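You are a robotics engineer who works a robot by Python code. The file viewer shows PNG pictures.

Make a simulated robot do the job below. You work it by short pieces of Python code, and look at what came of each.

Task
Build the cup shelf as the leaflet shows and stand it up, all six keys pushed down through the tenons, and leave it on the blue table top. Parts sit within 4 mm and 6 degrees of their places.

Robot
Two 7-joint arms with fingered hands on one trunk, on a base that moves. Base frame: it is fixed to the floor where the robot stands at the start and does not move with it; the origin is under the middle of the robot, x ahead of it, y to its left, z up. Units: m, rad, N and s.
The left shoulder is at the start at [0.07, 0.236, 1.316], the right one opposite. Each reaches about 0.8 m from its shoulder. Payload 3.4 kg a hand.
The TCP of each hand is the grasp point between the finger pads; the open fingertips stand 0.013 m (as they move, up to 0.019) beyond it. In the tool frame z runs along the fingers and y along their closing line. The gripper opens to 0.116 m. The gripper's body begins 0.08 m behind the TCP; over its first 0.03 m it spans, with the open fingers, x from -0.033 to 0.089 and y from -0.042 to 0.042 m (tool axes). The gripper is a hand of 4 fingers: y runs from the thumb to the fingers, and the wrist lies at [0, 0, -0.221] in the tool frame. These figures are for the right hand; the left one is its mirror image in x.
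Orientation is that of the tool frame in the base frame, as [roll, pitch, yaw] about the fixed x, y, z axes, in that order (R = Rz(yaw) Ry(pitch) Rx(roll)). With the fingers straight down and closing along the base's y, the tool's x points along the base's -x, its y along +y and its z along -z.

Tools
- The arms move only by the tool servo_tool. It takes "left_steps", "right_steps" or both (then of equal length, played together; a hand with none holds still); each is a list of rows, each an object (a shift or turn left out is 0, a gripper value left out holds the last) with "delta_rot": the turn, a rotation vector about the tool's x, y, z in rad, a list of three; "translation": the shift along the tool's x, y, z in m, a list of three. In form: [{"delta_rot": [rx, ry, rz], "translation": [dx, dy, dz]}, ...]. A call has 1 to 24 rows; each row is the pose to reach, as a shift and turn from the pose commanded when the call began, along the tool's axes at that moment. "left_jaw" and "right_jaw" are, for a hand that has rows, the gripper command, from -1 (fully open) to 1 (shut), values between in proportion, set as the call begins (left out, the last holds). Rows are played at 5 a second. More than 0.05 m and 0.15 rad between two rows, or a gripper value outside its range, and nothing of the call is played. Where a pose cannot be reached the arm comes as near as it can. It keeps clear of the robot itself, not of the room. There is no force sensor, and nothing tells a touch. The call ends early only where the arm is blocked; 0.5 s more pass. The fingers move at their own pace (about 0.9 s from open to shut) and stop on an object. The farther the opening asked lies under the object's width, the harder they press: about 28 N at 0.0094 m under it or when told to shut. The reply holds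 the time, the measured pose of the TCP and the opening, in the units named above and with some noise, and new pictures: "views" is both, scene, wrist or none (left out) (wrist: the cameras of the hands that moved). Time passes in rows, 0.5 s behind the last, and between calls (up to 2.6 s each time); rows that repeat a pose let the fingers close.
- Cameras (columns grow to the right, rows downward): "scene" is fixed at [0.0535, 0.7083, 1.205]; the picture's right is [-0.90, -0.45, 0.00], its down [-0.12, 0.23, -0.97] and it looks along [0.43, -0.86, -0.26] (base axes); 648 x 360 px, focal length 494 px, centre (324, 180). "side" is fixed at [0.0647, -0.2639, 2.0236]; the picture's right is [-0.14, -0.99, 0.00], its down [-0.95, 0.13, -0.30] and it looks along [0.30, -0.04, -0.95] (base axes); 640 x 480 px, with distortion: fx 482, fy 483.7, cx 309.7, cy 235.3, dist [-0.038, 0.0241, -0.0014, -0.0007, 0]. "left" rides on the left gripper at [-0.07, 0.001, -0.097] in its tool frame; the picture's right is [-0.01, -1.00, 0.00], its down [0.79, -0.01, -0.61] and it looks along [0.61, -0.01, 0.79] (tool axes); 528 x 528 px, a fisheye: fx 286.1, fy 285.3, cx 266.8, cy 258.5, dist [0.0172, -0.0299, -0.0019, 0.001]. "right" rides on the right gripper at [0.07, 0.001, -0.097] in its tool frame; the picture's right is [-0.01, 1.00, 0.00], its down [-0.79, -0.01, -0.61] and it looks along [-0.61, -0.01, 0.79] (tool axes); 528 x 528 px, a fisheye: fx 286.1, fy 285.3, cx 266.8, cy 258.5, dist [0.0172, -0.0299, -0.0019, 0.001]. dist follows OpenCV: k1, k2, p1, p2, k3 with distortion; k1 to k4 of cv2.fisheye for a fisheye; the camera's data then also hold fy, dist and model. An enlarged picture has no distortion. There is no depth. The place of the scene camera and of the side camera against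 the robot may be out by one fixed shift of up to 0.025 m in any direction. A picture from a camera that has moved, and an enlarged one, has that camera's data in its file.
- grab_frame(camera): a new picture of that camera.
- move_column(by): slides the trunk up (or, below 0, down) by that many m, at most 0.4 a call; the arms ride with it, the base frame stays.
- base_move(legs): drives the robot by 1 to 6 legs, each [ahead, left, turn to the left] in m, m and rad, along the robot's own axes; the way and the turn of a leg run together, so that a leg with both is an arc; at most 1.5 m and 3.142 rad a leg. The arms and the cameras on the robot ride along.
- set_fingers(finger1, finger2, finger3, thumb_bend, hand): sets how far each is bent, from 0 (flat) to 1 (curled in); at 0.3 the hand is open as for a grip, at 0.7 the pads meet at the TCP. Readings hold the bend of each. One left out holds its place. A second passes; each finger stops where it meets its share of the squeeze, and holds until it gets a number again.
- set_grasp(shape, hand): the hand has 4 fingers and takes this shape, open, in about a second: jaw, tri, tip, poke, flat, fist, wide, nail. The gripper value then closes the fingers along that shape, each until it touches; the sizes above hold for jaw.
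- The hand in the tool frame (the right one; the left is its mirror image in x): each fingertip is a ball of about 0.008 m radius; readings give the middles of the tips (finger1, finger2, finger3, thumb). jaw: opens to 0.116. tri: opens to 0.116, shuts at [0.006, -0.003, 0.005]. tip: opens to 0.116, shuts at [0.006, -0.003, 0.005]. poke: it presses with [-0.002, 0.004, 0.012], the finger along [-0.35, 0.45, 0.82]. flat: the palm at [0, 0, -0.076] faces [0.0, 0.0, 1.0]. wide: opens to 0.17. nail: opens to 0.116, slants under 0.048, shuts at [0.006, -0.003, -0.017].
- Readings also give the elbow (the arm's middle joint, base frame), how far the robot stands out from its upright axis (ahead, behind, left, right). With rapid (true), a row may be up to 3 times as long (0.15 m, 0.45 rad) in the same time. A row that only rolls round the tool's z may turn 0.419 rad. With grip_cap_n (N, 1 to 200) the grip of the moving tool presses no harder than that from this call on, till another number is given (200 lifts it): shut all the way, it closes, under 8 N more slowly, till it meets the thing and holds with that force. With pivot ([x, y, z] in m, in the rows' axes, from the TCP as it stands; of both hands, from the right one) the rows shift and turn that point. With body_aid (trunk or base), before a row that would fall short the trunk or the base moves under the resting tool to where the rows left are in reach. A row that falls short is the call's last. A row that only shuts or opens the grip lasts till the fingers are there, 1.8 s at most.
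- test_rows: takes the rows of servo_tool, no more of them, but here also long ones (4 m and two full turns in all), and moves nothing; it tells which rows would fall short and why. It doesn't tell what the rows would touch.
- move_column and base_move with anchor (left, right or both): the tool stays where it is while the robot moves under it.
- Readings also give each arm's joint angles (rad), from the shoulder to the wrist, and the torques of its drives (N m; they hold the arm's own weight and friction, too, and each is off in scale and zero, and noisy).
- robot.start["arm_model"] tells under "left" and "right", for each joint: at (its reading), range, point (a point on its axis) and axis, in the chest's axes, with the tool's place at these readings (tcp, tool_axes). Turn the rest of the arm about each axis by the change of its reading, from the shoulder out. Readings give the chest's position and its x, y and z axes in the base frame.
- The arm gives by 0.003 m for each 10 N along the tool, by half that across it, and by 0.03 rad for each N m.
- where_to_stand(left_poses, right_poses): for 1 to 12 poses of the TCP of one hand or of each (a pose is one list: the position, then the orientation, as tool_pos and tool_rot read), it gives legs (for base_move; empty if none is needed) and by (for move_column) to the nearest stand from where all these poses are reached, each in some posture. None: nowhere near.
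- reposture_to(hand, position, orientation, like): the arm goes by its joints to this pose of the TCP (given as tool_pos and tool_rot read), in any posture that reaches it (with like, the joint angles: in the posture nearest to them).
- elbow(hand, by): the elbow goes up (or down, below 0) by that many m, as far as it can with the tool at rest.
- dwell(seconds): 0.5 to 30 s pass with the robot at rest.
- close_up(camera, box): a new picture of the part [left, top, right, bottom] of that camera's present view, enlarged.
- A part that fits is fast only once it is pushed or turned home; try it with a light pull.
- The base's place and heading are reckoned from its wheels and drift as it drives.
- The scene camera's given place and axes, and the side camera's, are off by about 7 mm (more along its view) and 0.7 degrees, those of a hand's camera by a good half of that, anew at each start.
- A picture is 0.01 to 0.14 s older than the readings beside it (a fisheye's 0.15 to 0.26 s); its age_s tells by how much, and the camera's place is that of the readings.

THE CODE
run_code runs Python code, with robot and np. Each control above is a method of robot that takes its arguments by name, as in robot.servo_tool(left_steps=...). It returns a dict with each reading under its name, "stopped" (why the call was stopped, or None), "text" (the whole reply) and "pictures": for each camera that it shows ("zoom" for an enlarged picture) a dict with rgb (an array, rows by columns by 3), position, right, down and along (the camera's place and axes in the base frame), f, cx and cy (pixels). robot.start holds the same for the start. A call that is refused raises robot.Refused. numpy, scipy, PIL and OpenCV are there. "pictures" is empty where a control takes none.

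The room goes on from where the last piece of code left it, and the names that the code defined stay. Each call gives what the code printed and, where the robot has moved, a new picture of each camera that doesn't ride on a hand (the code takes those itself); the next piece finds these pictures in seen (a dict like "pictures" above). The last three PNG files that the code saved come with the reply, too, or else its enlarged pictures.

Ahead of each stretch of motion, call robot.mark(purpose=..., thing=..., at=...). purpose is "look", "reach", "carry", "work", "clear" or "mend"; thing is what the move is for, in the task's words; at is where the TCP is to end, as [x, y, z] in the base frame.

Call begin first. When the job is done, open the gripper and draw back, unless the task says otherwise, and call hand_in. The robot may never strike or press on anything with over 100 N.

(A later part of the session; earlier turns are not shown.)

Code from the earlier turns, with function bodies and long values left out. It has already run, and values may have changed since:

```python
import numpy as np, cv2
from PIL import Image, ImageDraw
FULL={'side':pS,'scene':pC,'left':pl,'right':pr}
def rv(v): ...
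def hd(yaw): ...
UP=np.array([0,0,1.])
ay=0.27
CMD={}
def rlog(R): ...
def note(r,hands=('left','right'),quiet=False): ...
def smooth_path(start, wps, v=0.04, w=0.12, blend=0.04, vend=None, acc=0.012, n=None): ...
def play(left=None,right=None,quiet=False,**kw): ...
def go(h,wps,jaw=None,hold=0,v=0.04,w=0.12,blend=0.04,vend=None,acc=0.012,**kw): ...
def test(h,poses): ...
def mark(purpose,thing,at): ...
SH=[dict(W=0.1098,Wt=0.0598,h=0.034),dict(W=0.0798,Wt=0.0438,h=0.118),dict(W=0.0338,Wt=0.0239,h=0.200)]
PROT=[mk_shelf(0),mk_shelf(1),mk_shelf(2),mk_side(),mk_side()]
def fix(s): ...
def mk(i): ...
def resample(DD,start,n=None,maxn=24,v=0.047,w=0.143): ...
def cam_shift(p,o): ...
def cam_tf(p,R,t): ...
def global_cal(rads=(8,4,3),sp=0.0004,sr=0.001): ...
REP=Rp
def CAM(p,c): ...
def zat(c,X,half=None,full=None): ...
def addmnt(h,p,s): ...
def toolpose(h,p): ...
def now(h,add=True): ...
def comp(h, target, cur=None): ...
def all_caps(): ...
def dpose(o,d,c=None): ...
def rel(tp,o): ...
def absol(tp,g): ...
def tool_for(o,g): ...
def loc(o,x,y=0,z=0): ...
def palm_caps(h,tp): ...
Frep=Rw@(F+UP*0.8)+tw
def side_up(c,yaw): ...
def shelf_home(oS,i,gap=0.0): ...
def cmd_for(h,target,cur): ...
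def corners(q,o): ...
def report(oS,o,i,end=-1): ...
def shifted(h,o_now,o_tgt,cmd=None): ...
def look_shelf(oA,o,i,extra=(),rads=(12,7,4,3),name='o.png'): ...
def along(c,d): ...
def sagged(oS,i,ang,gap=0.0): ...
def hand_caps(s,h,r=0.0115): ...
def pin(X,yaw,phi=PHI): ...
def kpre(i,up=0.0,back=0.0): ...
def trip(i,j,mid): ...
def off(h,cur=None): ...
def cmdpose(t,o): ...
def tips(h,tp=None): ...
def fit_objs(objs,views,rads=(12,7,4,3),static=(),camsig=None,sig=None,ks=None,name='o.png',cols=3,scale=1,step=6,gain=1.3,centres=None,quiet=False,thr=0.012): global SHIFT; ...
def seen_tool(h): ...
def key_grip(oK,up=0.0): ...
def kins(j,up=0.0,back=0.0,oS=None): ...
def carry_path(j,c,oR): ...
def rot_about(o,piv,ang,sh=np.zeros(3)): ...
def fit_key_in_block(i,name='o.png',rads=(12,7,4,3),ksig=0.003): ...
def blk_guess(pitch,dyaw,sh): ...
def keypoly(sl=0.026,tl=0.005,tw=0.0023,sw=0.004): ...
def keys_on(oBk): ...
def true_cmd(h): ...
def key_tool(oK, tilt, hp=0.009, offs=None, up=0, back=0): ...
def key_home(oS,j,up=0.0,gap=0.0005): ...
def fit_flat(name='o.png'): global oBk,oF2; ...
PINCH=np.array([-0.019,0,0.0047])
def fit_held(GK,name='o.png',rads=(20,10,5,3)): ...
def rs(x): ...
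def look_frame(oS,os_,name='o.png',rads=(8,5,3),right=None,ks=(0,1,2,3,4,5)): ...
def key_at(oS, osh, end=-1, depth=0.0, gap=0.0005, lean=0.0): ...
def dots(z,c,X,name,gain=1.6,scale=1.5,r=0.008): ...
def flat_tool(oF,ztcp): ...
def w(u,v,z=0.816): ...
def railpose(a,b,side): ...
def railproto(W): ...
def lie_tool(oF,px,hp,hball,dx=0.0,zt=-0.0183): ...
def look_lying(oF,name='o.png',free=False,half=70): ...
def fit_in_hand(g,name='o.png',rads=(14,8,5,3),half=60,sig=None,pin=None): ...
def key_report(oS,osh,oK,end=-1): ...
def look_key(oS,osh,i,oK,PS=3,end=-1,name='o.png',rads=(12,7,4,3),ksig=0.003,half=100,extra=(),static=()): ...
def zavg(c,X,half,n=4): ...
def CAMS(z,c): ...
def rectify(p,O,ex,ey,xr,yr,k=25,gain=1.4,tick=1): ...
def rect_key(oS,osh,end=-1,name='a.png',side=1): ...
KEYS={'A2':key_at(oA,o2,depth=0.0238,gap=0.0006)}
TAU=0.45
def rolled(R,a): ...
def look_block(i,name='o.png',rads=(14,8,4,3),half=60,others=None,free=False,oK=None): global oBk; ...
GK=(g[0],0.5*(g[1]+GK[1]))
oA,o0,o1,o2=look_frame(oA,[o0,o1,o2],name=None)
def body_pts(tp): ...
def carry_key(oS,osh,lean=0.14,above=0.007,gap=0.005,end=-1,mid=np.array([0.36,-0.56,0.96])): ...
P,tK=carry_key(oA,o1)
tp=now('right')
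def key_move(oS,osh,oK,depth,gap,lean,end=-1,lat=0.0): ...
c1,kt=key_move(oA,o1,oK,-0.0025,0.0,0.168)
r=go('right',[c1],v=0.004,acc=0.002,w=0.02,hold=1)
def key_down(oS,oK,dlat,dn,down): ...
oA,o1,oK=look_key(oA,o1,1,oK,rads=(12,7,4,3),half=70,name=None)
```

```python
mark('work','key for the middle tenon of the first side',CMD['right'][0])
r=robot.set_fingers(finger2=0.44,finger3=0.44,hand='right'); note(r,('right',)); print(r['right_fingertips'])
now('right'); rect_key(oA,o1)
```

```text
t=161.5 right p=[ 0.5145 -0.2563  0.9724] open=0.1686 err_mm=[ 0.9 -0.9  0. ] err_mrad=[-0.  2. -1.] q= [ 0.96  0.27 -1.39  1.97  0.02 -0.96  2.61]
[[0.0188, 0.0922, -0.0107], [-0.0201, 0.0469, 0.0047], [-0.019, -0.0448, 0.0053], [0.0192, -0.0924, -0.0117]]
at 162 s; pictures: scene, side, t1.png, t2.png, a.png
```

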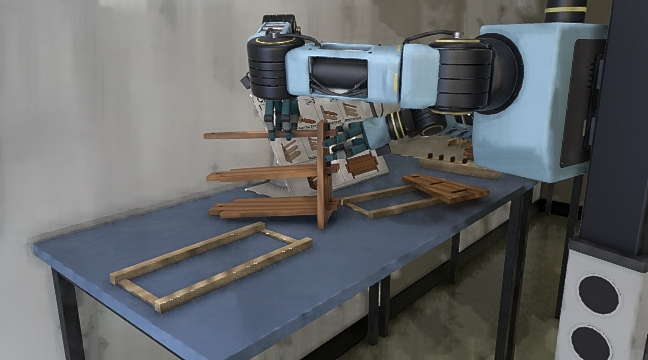

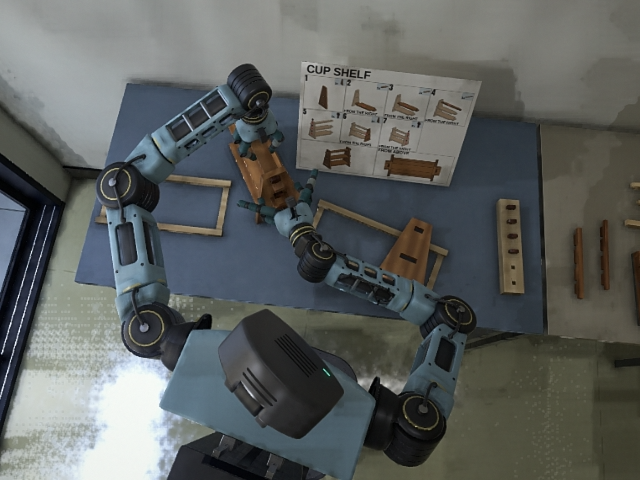

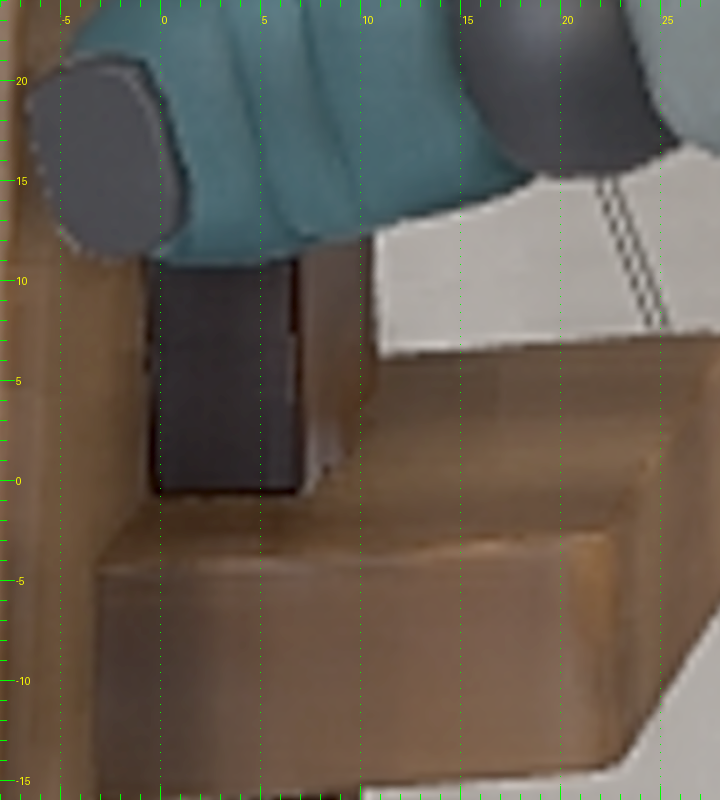

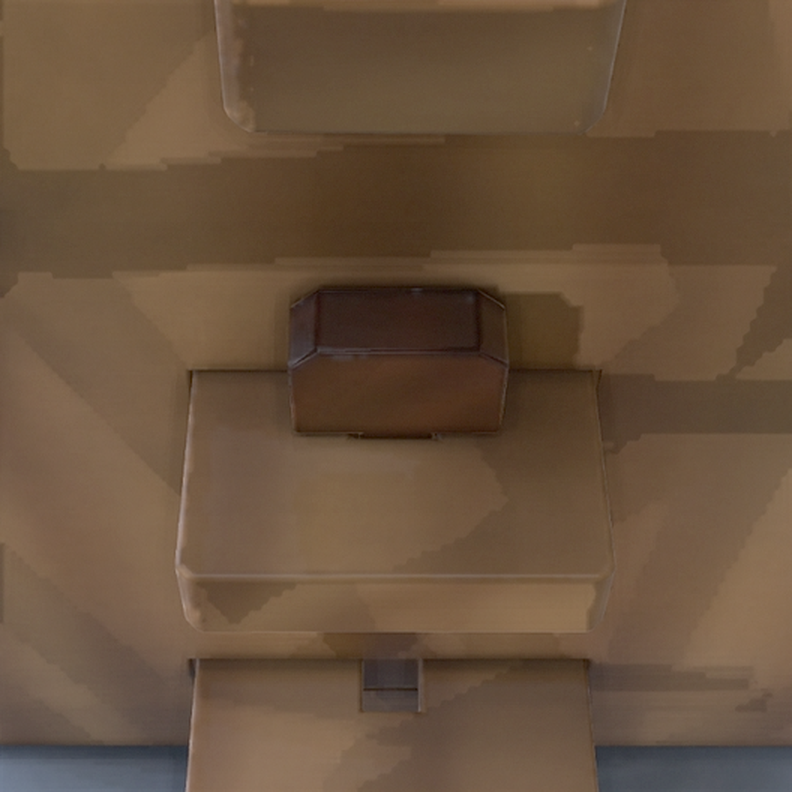

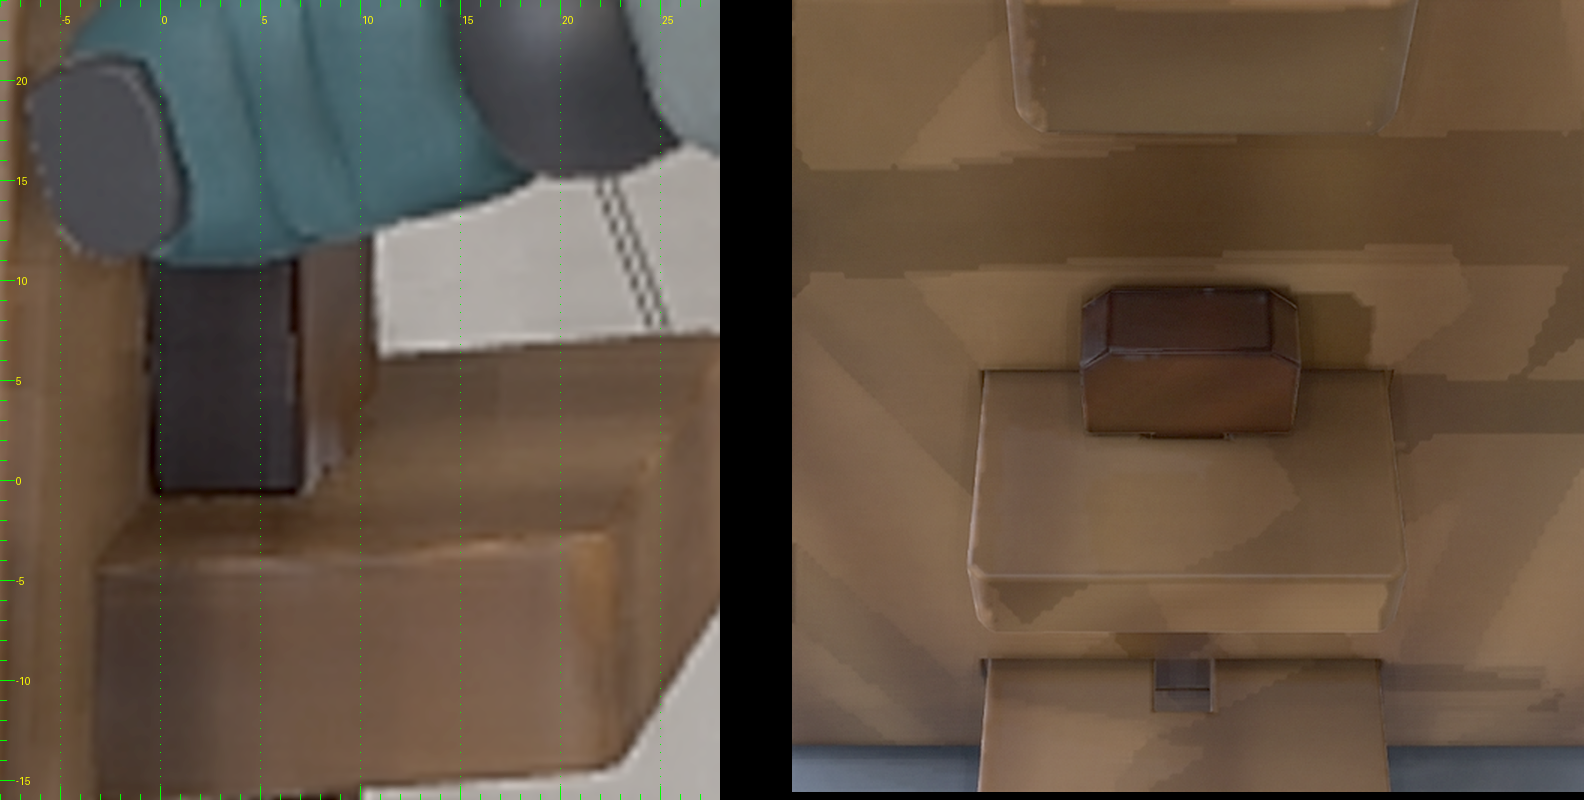

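```python
KEYS['A1']=1
tps=seen_tool('right'); n=oA[0][:,2]; up=oA[0][:,0]
def look_sh(oS,osh,i,PS=3,end=-1,name='o.png',rads=(12,7,4,3),half=110,static=()):
    tp=now('right'); h=SH[i]['h']
    vs=[('right',zat('right',loc(oS,h,0,0.015),half=half)),('scene',zat('scene',loc(oS,h,0,0.0),half=54)),('right',FULL['right']),('scene',zat('scene',loc(oS,0.04 if i else 0.19),half=54)),('side',zat('side',loc(oS,0.1))),('scene',zat('scene',loc(osh,-end*0.1),half=54))]
    out=fit_objs([(PROT[PS],oS),(PROT[i],osh)],vs,rads=rads,ks=[0,1],cols=2,scale=1.4,name=name,camsig=0.0007,step=4,gain=1.5,quiet=True,static=static,sig=[np.array([0.02]*3+[0.003]*3)]*2,centres=[loc(oS,h),loc(osh,end*0.13)])
    report(out[0],out[1],i,end); tps=seen_tool('right'); print('side foot',np.round((out[0][1]-Frep)*1000,1),'tilt',np.round(rlog(out[0][0]@side_up(Frep,ay)[0].T)*1000,1))
    print('tips vs side (h,lat,face)',np.round((tips('right',tps)-out[0][1])@out[0][0]*1000-[0,0,6.9],1).tolist())
    return out
oA,o0=look_sh(oA,o0,0,name=None,static=[(PROT[1],o1),(PROT[2],o2)])
tps=seen_tool('right'); T=tips('right',tps)[1:3].mean(0)
ten=loc(o0,-0.148); ten=ten+n*(0.0069+0.0130-(ten-oA[1])@n); d=ten-T; print(d)
c=CMD['right']; c1=(c[0]+d,c[1]); mark('mend','bottom shelf, slid out of the first side',c1[0])
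r=go('right',[(c[0]+d*0.3+n*0.004,c[1]),(c[0]+d*0.8+n*0.003,c[1]),c1],v=0.022,acc=0.006,vend=0.5,hold=1); print(r['right_elbow'])
oA,o0=look_sh(oA,o0,0,static=[(PROT[1],o1),(PROT[2],o2)])
```

```text
fit [493 0.41][596 0.24][445 0.53][416 0.41][774 0.57][493 0.20] inl 0.9
cams {'right': [1.0, -0.5, -0.6], 'scene': [-0.3, 0.1, 0.1], 'side': [0.0, -0.4, -0.1]}
tenon tip: out/left/up mm [0.78 0.24 2.27]  roll/pitch/yaw mrad [-0.9 61.9 -1.4]
side foot [-8.1 -2.9 -0.4] tilt [-11.2  39.1   1.4]
tips vs side (h,lat,face) [[193.0, -93.0, 15.1], [151.4, -47.7, 11.2], [152.3, 44.0, 10.8], [193.7, 91.6, 16.8]]
[-0.007   0.0001 -0.1158]
t=164.1 right p=[ 0.5064 -0.2561  0.8572] open=0.1686 err_mm=[-0.2 -0.9  0.6] err_mrad=[-0.  2. -1.] q= [ 0.58  0.26 -1.33  1.78 -0.3  -0.7   2.56]
[0.085, -0.5289, 0.9235]
fit [286 0.16][485 0.25][439 0.33][477 0.36][1111 0.39][498 0.18] inl 0.91
cams {'right': [-0.9, -0.9, 0.5], 'scene': [-0.2, 0.1, 0.0], 'side': [-0.1, -0.3, -0.1]}
tenon tip: out/left/up mm [ 0.88 -0.09  1.94]  roll/pitch/yaw mrad [-1.7 61.  -1.9]
side foot [-8.2 -2.6 -0.2] tilt [-10.4  39.2   2.1]
tips vs side (h,lat,face) [[77.6, -90.6, 17.4], [36.5, -44.2, 12.7], [36.7, 46.4, 13.2], [78.1, 94.0, 19.2]]
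at 164 s; pictures: scene, side, o.png
```

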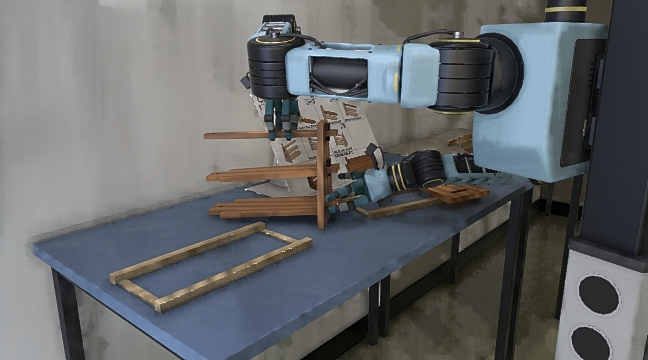

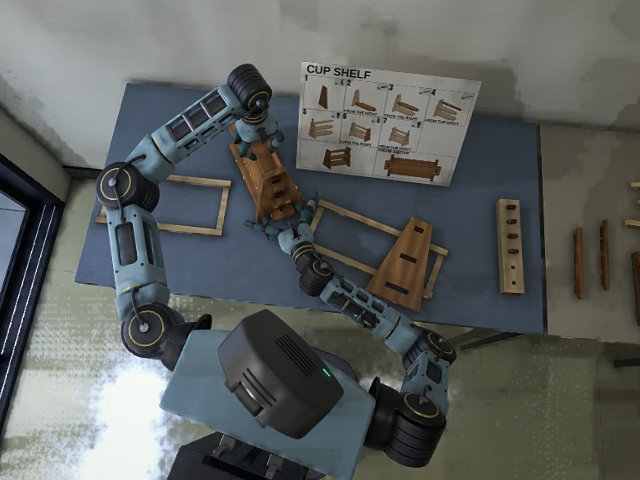

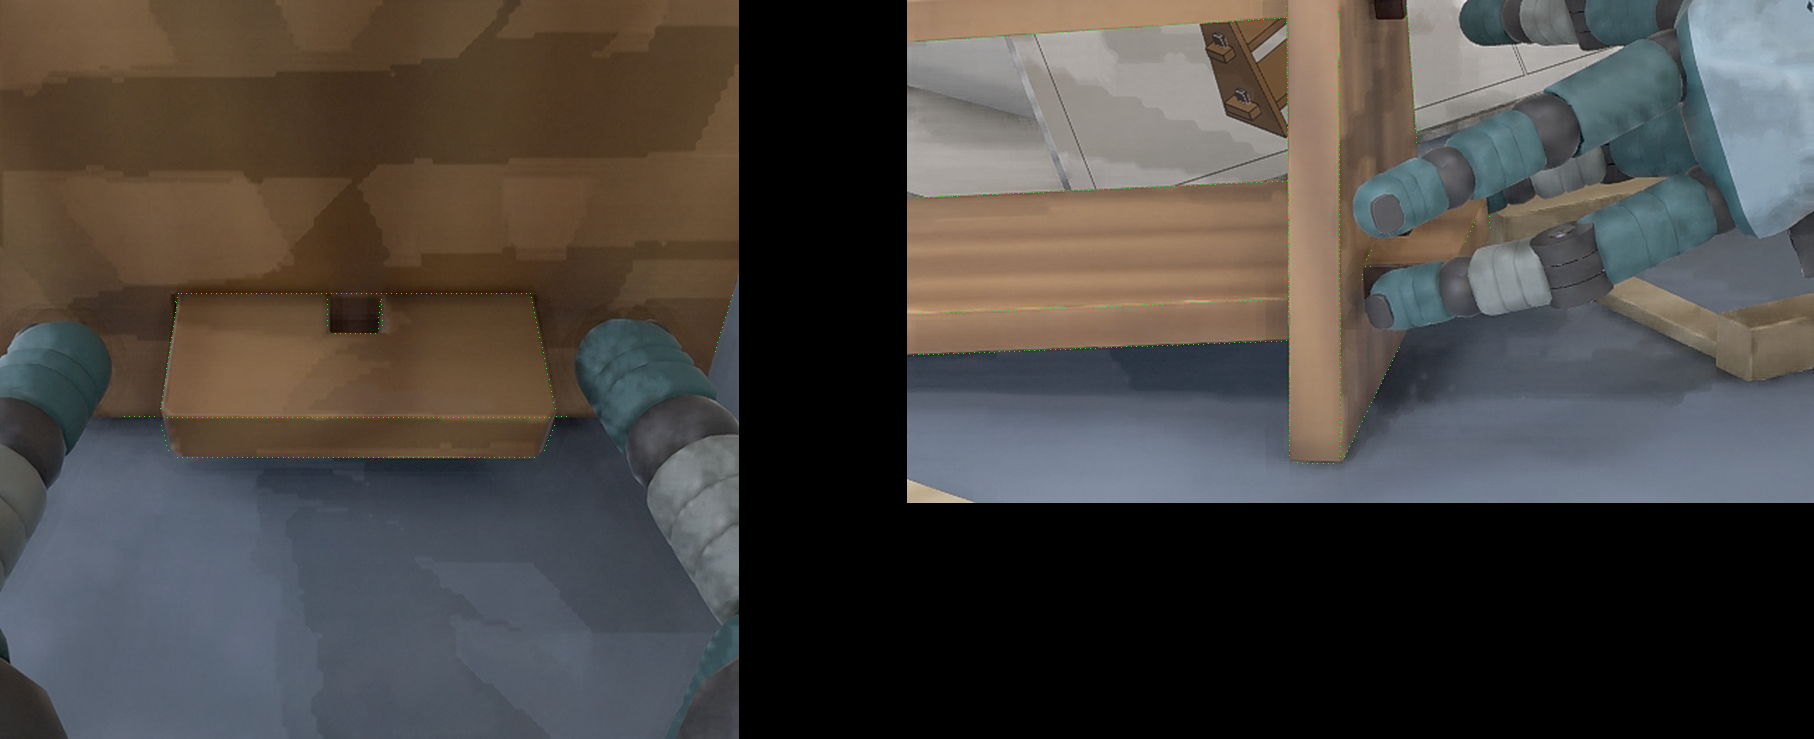

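```python
def rect_hole(oS,osh,end=-1,name='a.png',cam='right'):
    n=oS[0][:,2]; nz=osh[0][:,2]*np.sign(osh[0][2,2]); top=loc(osh,end*0.1339)+nz*0.0059; ax=osh[0][:,0]*end; O=top-ax*(((top-oS[1])@n-0.0069)/(ax@n))
    z=zavg(cam,O+n*0.008,44 if cam=='right' else 53); p=CAMS(z,cam)
    rectify(p,O,ax,np.cross(nz,ax),(-4,30),(-10,10),k=30,gain=1.7).save(name)
rect_hole(oA,o0)
```

```text
at 164 s; pictures: a.png
```

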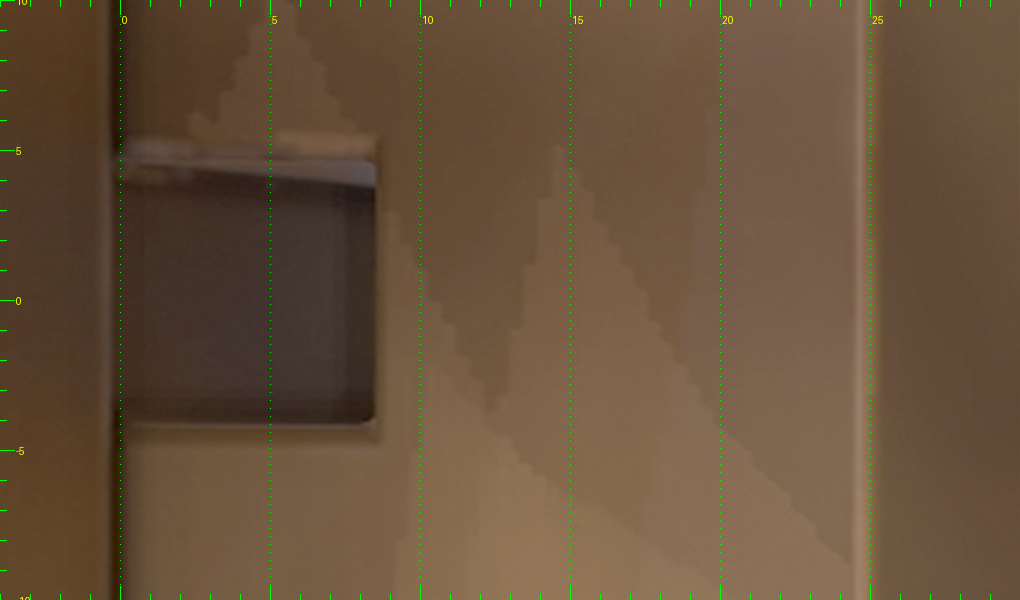

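```python
c=CMD['right']; lat=oA[0][:,1]; c1=(c[0]-lat*0.001-up*0.001,c[1]); mark('work','bottom shelf, home against the first side',c1[0]+n*0.003)
r=play(right=[c1])
r=robot.set_fingers(finger2=0.53,finger3=0.53,hand='right'); note(r,('right',)); print(r['right_fingertips'][1:3])
ax=-o0[0][:,0]; c2=(c1[0]+ax*0.003,c[1])
r=play(right=[(c1[0]+ax*0.0015,c[1]),c2,c2])
oA,o0=look_sh(oA,o0,0,static=[(PROT[1],o1),(PROT[2],o2)],name=None); rect_hole(oA,o0)
```

```text
t=164.8 right p=[ 0.5071 -0.2565  0.8563] open=0.1686 err_mm=[ 0.2 -0.3  0.7] err_mrad=[ 0.  1. -2.] q= [ 0.58  0.26 -1.33  1.78 -0.3  -0.69  2.56]
t=165.9 right p=[ 0.5062 -0.257   0.8565] open=0.1686 err_mm=[-0.7 -0.8  0.9] err_mrad=[-1.  2. -4.] q= [ 0.58  0.26 -1.33  1.78 -0.3  -0.69  2.56]
[[-0.0198, 0.0352, 0.0045], [-0.0186, -0.0363, 0.005]]
t=166.8 right p=[ 0.5053 -0.2569  0.8568] open=0.1686 err_mm=[1.3 0.1 0.9] err_mrad=[-1. -0. -3.] q= [ 0.57  0.26 -1.33  1.78 -0.31 -0.7   2.56]
fit [258 0.35][494 0.26][441 0.32][471 0.36][1078 0.49][502 0.36] inl 0.91
cams {'right': [-0.6, -1.8, -0.2], 'scene': [0.4, -0.2, 0.2], 'side': [0.3, -0.6, 0.1]}
tenon tip: out/left/up mm [0.1 0.7 1.6]  roll/pitch/yaw mrad [-0.1 50.6  2.8]
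side foot [-9.3 -2.8 -0. ] tilt [-13.2  46.2  -6.1]
tips vs side (h,lat,face) [[76.2, -92.3, 17.8], [35.2, -36.6, 13.0], [35.3, 34.4, 14.0], [76.2, 92.3, 21.1]]
at 167 s; pictures: scene, side, a.png
```

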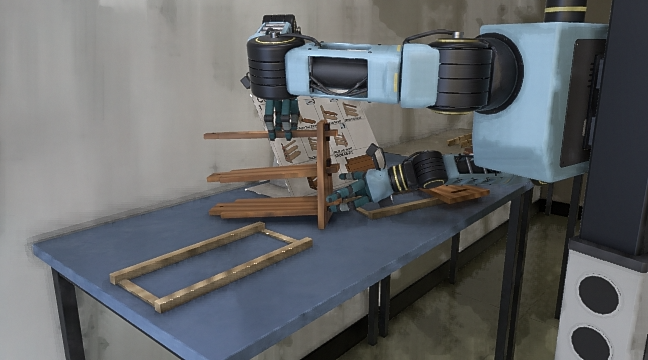

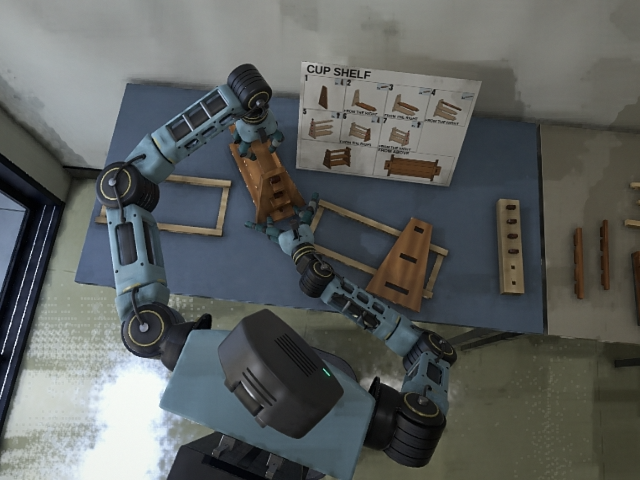

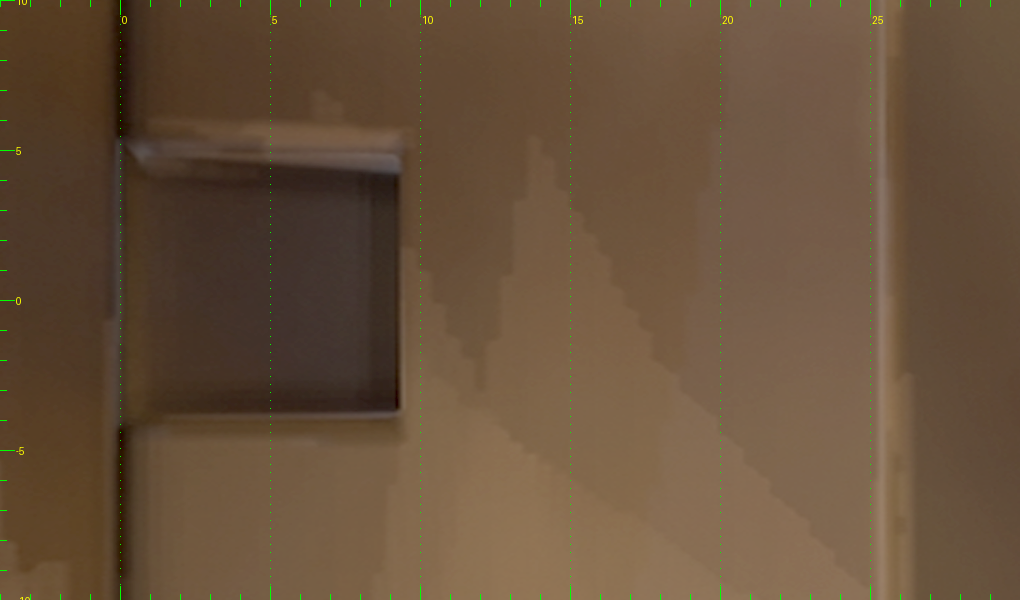

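```python
mark('clear','bottom shelf',CMD['right'][0]+n*0.04)
r=robot.set_fingers(finger2=0.47,finger3=0.47,hand='right'); note(r,('right',)); print(r['right_fingertips'][1:3])
def to_key(i,n,mid=np.array([0.36,-0.56,0.95]),out=0.06,rise=0.03):
    oK=REP[5+i]
    if oK[0][:,2]@hd(-0.23)<0: oK=REP[5+i]=(oK[0]@np.diag([-1,1,-1]),oK[1])
    t1=key_tool(oK,TAU,hp=0.010,offs=0.0022,up=0.012,back=0.008); t1=(t1[0]+np.array([-0.0013,0.001,0.0]),t1[1]); c0=CMD['right']; dR=rlog(t1[1]@c0[1].T)
    wps=[(c0[0]+n*out+UP*rise,c0[1]),(mid,rv(dR*0.55)@c0[1]),(t1[0]-oK[0][:,2]*0.025+UP*0.035+oK[0][:,0]*0.01,t1[1]),t1]
    return smooth_path(c0,wps,v=0.045,w=0.11,blend=[0.04,0.1,0.035],vend=0.3,acc=0.014),t1
P,t1=to_key(2,n); print(len(P)); r=test('right',P[:24])
if 'every row is in reach' in r['text']:
    mark('reach','key for the bottom tenon of the first side',t1[0])
    r=play(right=P+[P[-1]]); print(r['right_elbow'])
    oK,tps=look_block(2)
```

```text
t=167.7 right p=[ 0.5042 -0.2567  0.8561] open=0.1686 err_mm=[0.2 0.3 0.2] err_mrad=[-0.  2. -1.] q= [ 0.57  0.26 -1.33  1.79 -0.3  -0.7   2.56]
[[-0.0185, 0.0421, 0.0056], [-0.0193, -0.0434, 0.0051]]
21
every row is in reach
right fingertips at the last pose, as now bent (base frame): [[0.283, -0.911, 0.894], [0.294, -0.862, 0.852], [0.315, -0.779, 0.852], [0.329, -0.732, 0.893]]
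t=173.8 right p=[ 0.3083 -0.823   0.8722] open=0.1686 err_mm=[ 1.1 -1.6  0.9] err_mrad=[ 5. -1.  0.] q= [ 1.45  1.52 -2.01  1.72  1.23  0.11  1.8 ]
[-0.1257, -0.6747, 1.1312]
fit [379 0.24][236 0.57][360 0.13][406 0.30] inl 0.95
cams {'right': [0.7, 0.3, 0.1], 'side': [-0.1, -0.0, -0.0], 'scene': [0.0, 0.0, -0.1]}
block moved [ 0.  -0.2 -0.1] key moved [-0.  -0.1  0.1] yaw -0.255
tips in key frame [[-43.6, 21.7, -8.4], [40.7, 22.2, -9.7]] seen-cmd [ 1.4 -2.7 -0.1] [ 4.3 -1.2 -0. ]
at 174 s; pictures: scene, side, o.png
```

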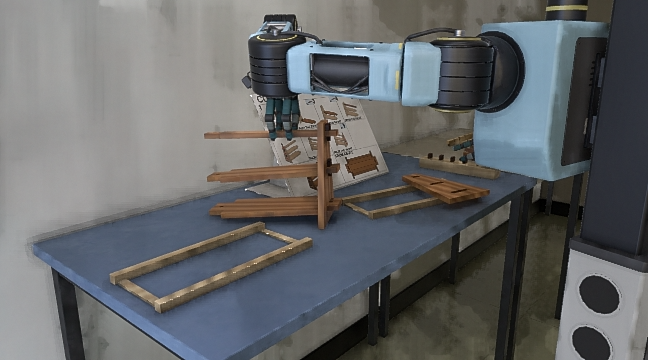

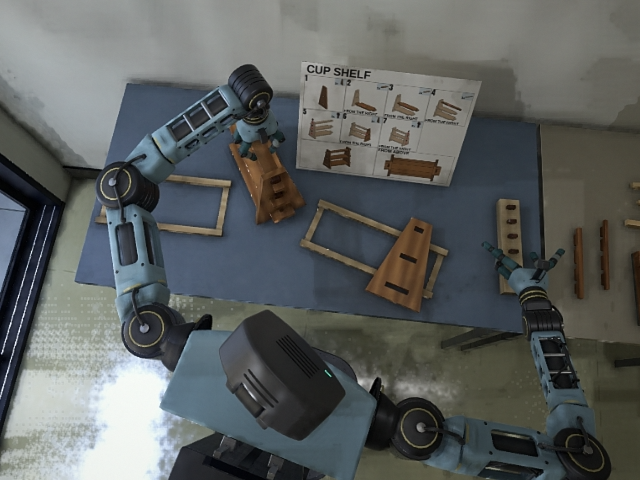

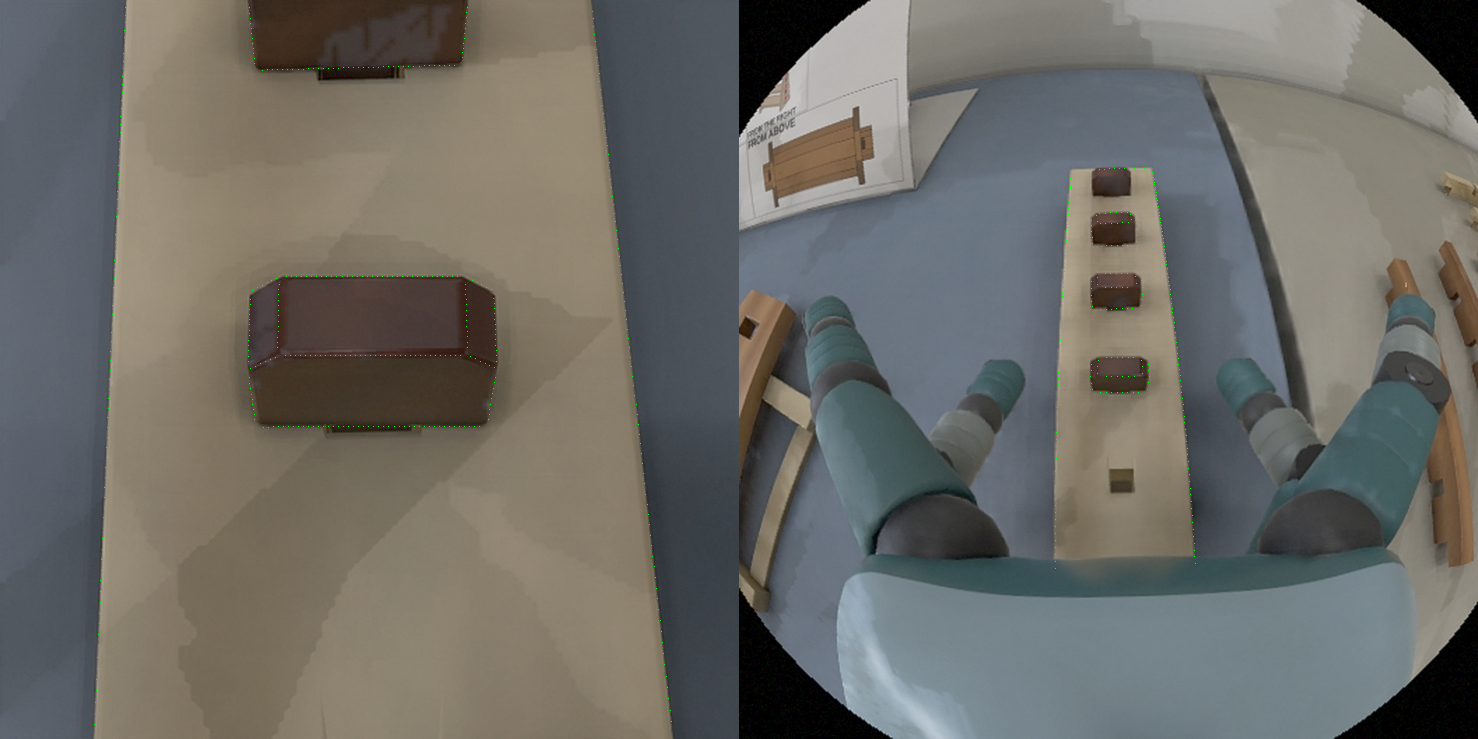

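```python
def pick_key(i,thing):
    global GK
    oK=REP[5+i]; tps=seen_tool('right'); oR=(CMD['right'][0]-tps[0],tps[1].T@CMD['right'][1])
    t2=key_tool(oK,TAU,hp=0.010,offs=0.0025); c2=cmdpose(t2,oR)
    mark('reach',thing,t2[0]); r=go('right',[c2],v=0.007,acc=0.003,vend=0.6,hold=1)
    oK,tps=look_block(i,name=None)
    e=(tps[0]+tps[1]@PINCH-oK[1])@oK[0]-np.array([0,0.010,-0.0022]); print('pinch error mm',np.round(e*1000,2))
    if abs(e[0])>0.0009 or abs(e[1])>0.0013 or abs(e[2])>0.0009:
        c=CMD['right']; c=(c[0]-oK[0]@e,c[1]); play(right=[c,c]); oK,tps=look_block(i,name=None)
        e=(tps[0]+tps[1]@PINCH-oK[1])@oK[0]-np.array([0,0.010,-0.0022]); print('pinch error mm',np.round(e*1000,2))
        if np.abs(e).max()>0.0014: print('not pinching'); return False
    r=robot.set_fingers(finger2=0.65,finger3=0.65,hand='right'); note(r,('right',)); print(r['right_fingertips'][1:3])
    oK1,tps=look_block(i,name='a.png'); GK=rel(tps,oK1)
    T=np.array(r['right_fingertips']); return T[1,1]-T[2,1]<0.0355
ok=pick_key(2,'key for the bottom tenon of the first side'); print(ok)
```

```text
t=175.9 right p=[ 0.3147 -0.8225  0.8597] open=0.1686 err_mm=[ 0.2 -0.8  0.3] err_mrad=[-2.  1.  3.] q= [ 1.39  1.48 -1.98  1.69  1.43  0.14  1.6 ]
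fit [372 0.23][251 0.58][348 0.12][366 0.28] inl 0.95
cams {'right': [-1.5, -1.2, 0.4], 'side': [0.0, 0.1, -0.0], 'scene': [0.2, 0.1, -0.1]}
block moved [ 0.2  0.1 -0.1] key moved [0.2 0.1 0.1] yaw -0.258
tips in key frame [[-41.5, 10.1, -1.7], [42.8, 9.6, -3.1]] seen-cmd [ 1.2 -1.7 -0.2] [-0.8  2.3  4.8]
pinch error mm [ 0.63 -0.22 -0.86]
t=177.3 right p=[ 0.3144 -0.8227  0.8598] open=0.1686 err_mm=[-0.1 -1.   0.4] err_mrad=[-2.  1.  5.] q= [ 1.39  1.48 -1.98  1.69  1.44  0.14  1.6 ]
[[-0.0185, 0.0156, 0.0061], [-0.0192, -0.0189, 0.0063]]
fit [222 0.30][212 0.58][321 0.10][383 0.28] inl 0.94
cams {'right': [-1.0, -0.7, 0.4], 'side': [-0.0, -0.2, 0.1], 'scene': [0.1, 0.0, -0.1]}
block moved [ 0.4  0.8 -0. ] key moved [1.1 1.5 0. ] yaw -0.2
tips in key frame [[-16.2, 9.7, -3.0], [18.3, 8.8, -1.4]] seen-cmd [ 1.4 -1.4 -0.2] [-1.4  2.4  4.4]
True
at 177 s; pictures: scene, side, a.png
```

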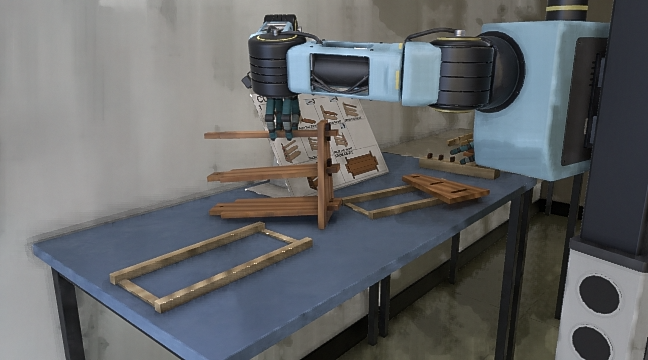

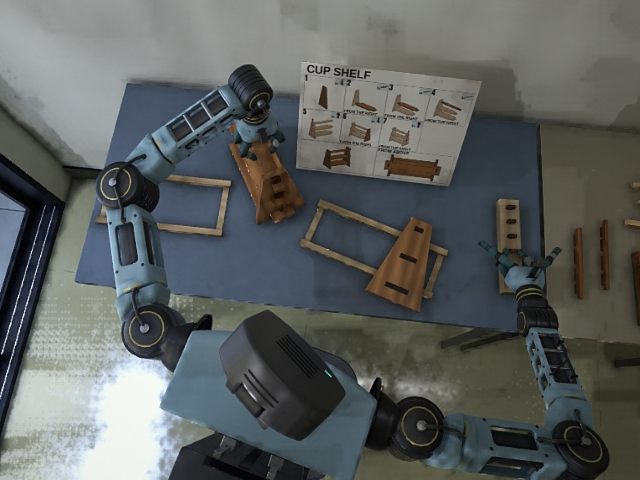

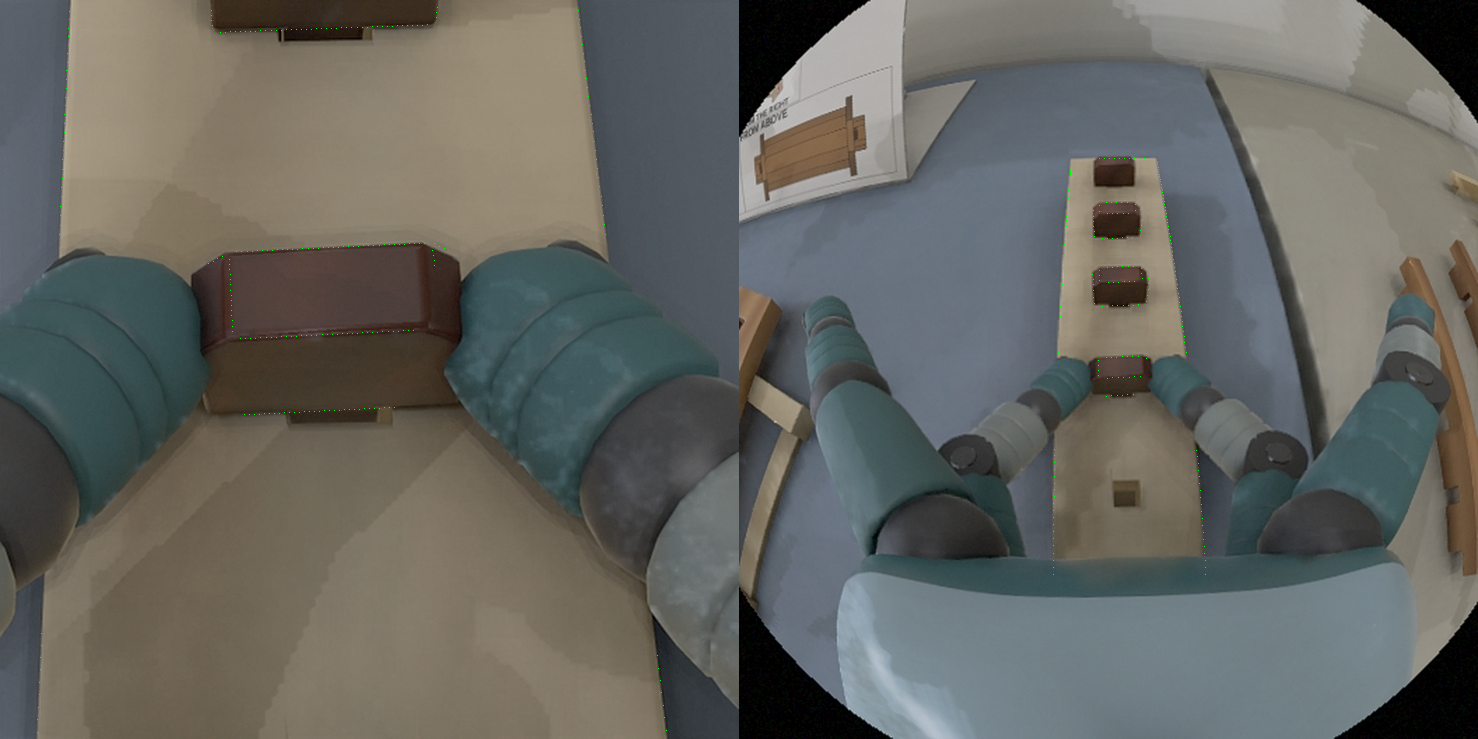

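```python
c=CMD['right']; c3=(c[0]+UP*0.003,c[1]); mark('carry','key for the bottom tenon of the first side',c3[0]+UP*0.03)
r=play(right=[c,(c[0]+UP*0.0015,c[1]),c3]); print(r['right_fingertips'][1:3],r['right_bend'])
tp=now('right'); oKh,tps=look_block(2,free=True,oK=absol(tp,GK),half=60); g=rel(tps,oKh); print('turned',GK[0].T@rlog(g[0]@GK[0].T),'moved',GK[0].T@(g[1]-GK[1])*1000)
```

```text
t=178.4 right p=[ 0.3158 -0.8221  0.8613] open=0.1686 err_mm=[ 1.3 -0.4 -1.1] err_mrad=[-0.  5.  3.] q= [ 1.39  1.48 -1.98  1.69  1.43  0.13  1.6 ]
[[-0.0189, 0.0169, 0.0058], [-0.018, -0.0156, 0.005]] [0.0, 0.63, 0.64, 0.0]
fit [179 0.24][199 0.54][315 0.08][390 0.24] inl 0.97
cams {'right': [1.0, -1.2, -0.1], 'side': [-0.1, 0.0, -0.1], 'scene': [-0.0, 0.0, -0.1]}
block moved [-0.1  0.6  0.1] key moved [ 0.6 -0.9 -1.8] yaw -0.191
tips in key frame [[-17.7, 11.1, -4.0], [14.8, 12.0, -2.4]] seen-cmd [ 1.4 -0.9 -1.3] [0.1 3.5 4.9]
turned [0.0615 0.0088 0.0065] moved [ 0.3086 -1.7667 -0.4099]
at 178 s; pictures: scene, side, o.png
```

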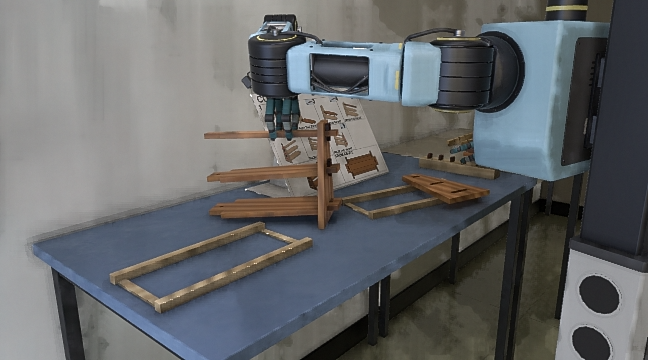

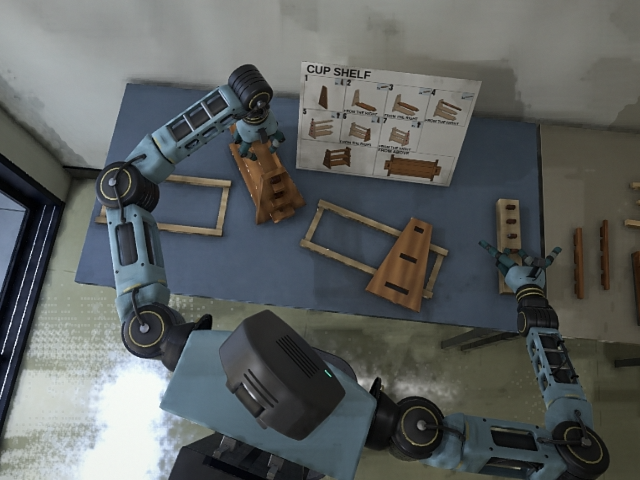

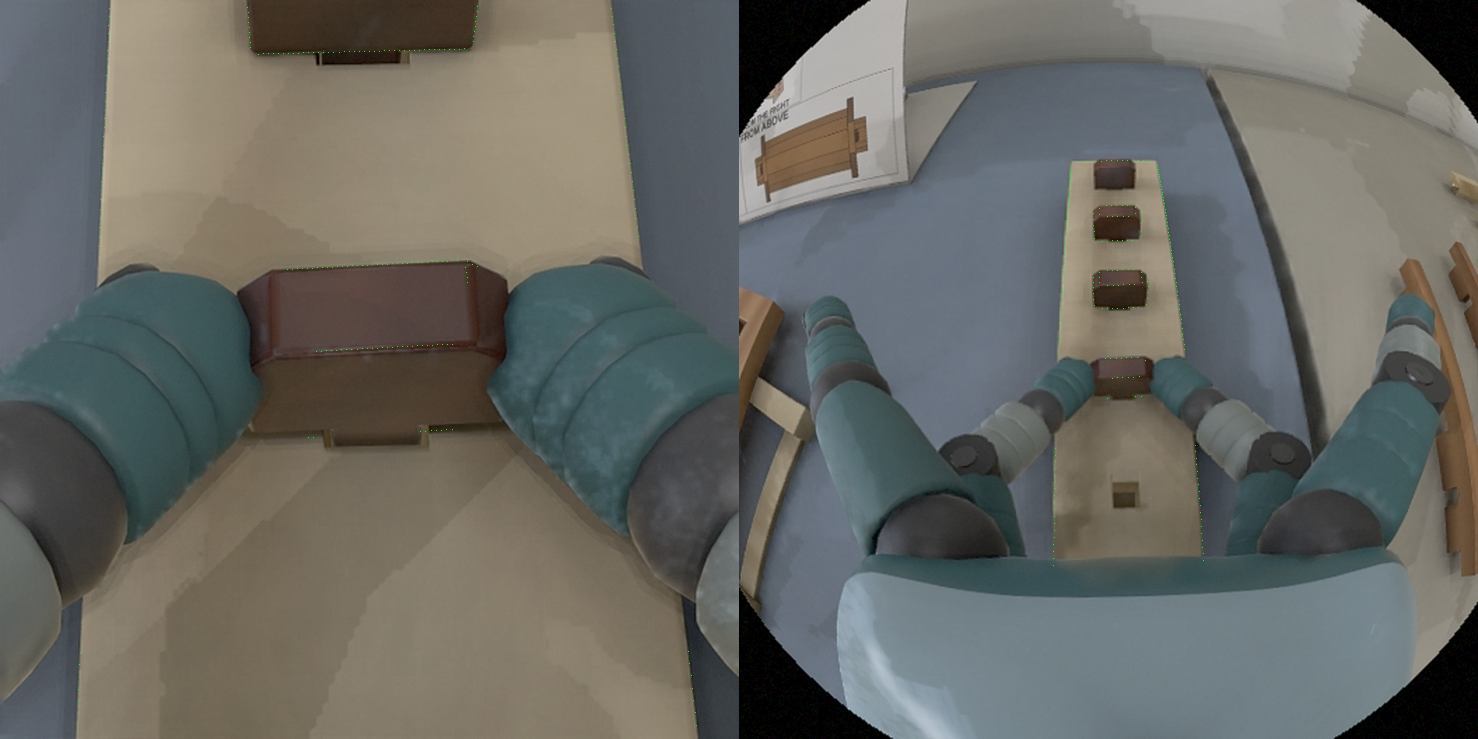

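```python
mark('mend','key for the bottom tenon of the first side',c[0])
r=robot.set_fingers(finger2=0.595,finger3=0.595,hand='right'); note(r,('right',))
oK,tps=look_block(2,name=None)
e=(tps[0]+tps[1]@PINCH-oK[1])@oK[0]-np.array([0,0.010,-0.0013]); print('pinch error mm',np.round(e*1000,2))
c=CMD['right']; c=(c[0]-oK[0]@e,c[1]); play(right=[c,c]); oK,tps=look_block(2,name=None)
e=(tps[0]+tps[1]@PINCH-oK[1])@oK[0]-np.array([0,0.010,-0.0013]); print('pinch error mm',np.round(e*1000,2))
if np.abs(e).max()<0.0012:
    r=robot.set_fingers(finger2=0.65,finger3=0.65,hand='right'); note(r,('right',)); print(r['right_fingertips'][1:3])
    oK1,tps=look_block(2,name='a.png'); GK=rel(tps,oK1)
```

```text
t=179.4 right p=[ 0.3157 -0.8223  0.8616] open=0.1686 err_mm=[ 1.2 -0.6 -0.8] err_mrad=[-1.  1.  3.] q= [ 1.39  1.48 -1.98  1.69  1.43  0.13  1.6 ]
fit [312 0.43][223 0.56][334 0.10][387 0.29] inl 0.93
cams {'right': [0.9, -1.3, 0.7], 'side': [-0.1, 0.1, -0.1], 'scene': [0.0, 0.0, -0.1]}
block moved [0.  0.1 0. ] key moved [-0.7  0.2  0. ] yaw -0.2
tips in key frame [[-24.0, 12.6, -4.0], [24.1, 12.7, -1.3]] seen-cmd [ 1.1 -1.2 -0.3] [-0.7  2.9  4.8]
pinch error mm [-0.46  2.56 -1.99]
t=180.0 right p=[ 0.3166 -0.8214  0.8599] open=0.1686 err_mm=[0.  0.2 0.1] err_mrad=[-1.  1.  5.] q= [ 1.39  1.48 -1.98  1.69  1.44  0.13  1.59]
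fit [302 0.29][226 0.55][331 0.10][382 0.29] inl 0.93
cams {'right': [-0.0, 0.1, 0.7], 'side': [-0.1, -0.0, 0.0], 'scene': [0.1, 0.1, -0.1]}
block moved [ 0.1 -0.2 -0.1] key moved [-0.1 -0.2  0. ] yaw -0.239
tips in key frame [[-23.6, 11.5, -1.9], [23.0, 12.1, -2.6]] seen-cmd [ 0.2 -1.2  1.2] [-2.1  2.4  6.2]
pinch error mm [-0.08  1.47 -0.82]
at 180 s; pictures: scene, side, 809_zoom.png, 810_zoom.png, 811_zoom.png
```

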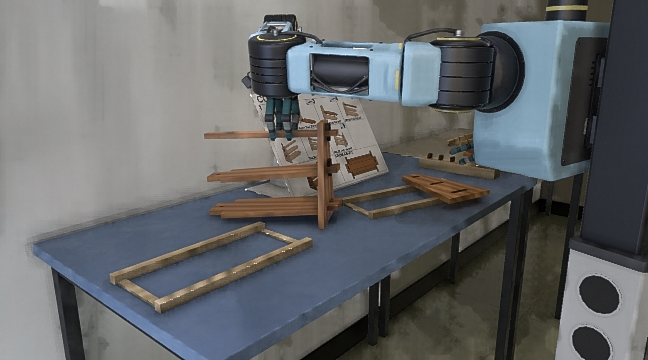

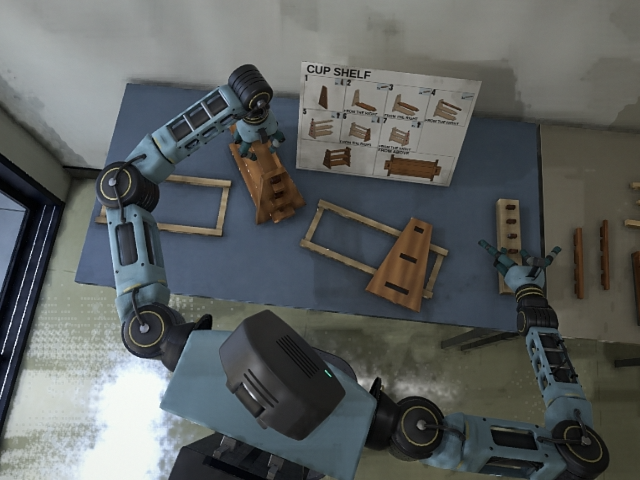

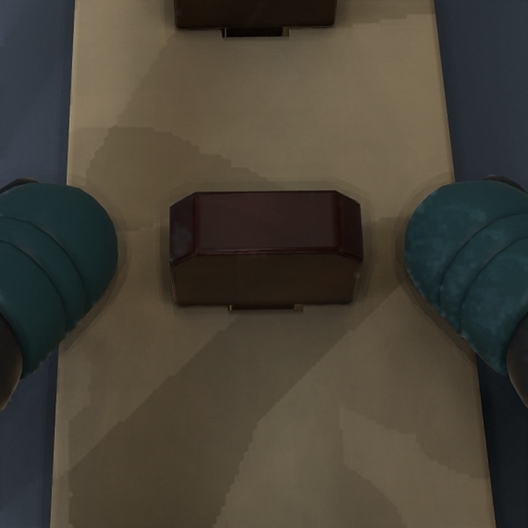

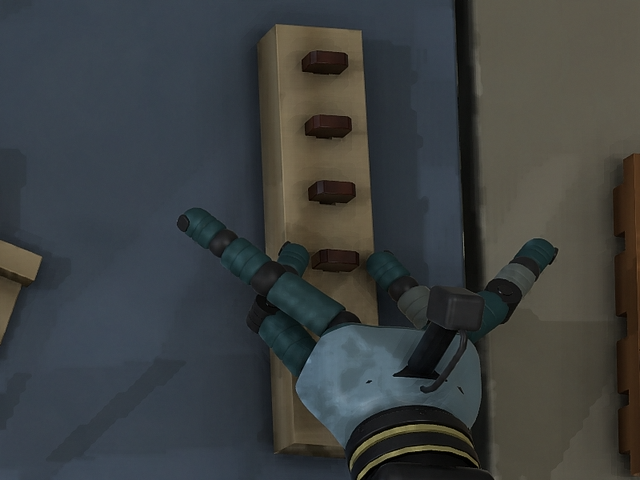

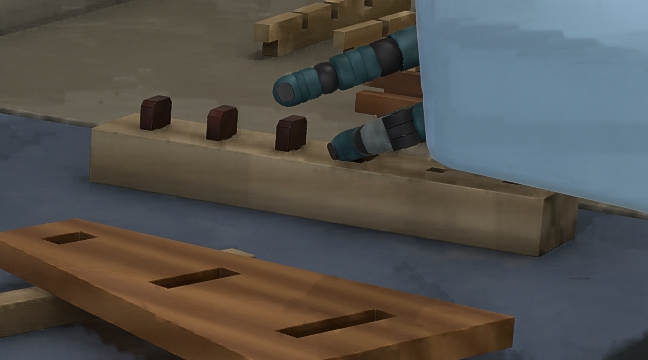

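```python
c=CMD['right']; c=(c[0]-UP*0.0008+oK[0][:,2]*0.0005,c[1]); play(right=[c])
r=robot.set_fingers(finger2=0.65,finger3=0.65,hand='right'); note(r,('right',)); print(r['right_fingertips'][1:3])
oK1,tps=look_block(2,name='a.png'); GK=rel(tps,oK1)
```

```text
t=180.5 right p=[ 0.3159 -0.8222  0.8595] open=0.1686 err_mm=[-1.2 -0.5  0.5] err_mrad=[-1.  1.  3.] q= [ 1.39  1.48 -1.98  1.69  1.44  0.14  1.59]
t=181.6 right p=[ 0.3155 -0.8223  0.8596] open=0.1686 err_mm=[-1.6 -0.6  0.6] err_mrad=[-1.  1.  3.] q= [ 1.39  1.48 -1.98  1.69  1.44  0.14  1.59]
[[-0.0197, 0.0168, 0.0065], [-0.019, -0.0173, 0.0054]]
fit [235 0.36][208 0.56][319 0.10][386 0.29] inl 0.94
cams {'right': [0.2, -0.6, 0.9], 'side': [-0.1, 0.0, -0.0], 'scene': [0.0, 0.1, -0.1]}
block moved [-0.  -0.  -0.1] key moved [0.9 0.2 0.1] yaw -0.24
tips in key frame [[-17.5, 8.7, -1.9], [16.6, 9.6, -2.3]] seen-cmd [-0.4 -1.2  0.6] [-2.2  3.4  6. ]
at 182 s; pictures: scene, side, a.png
```

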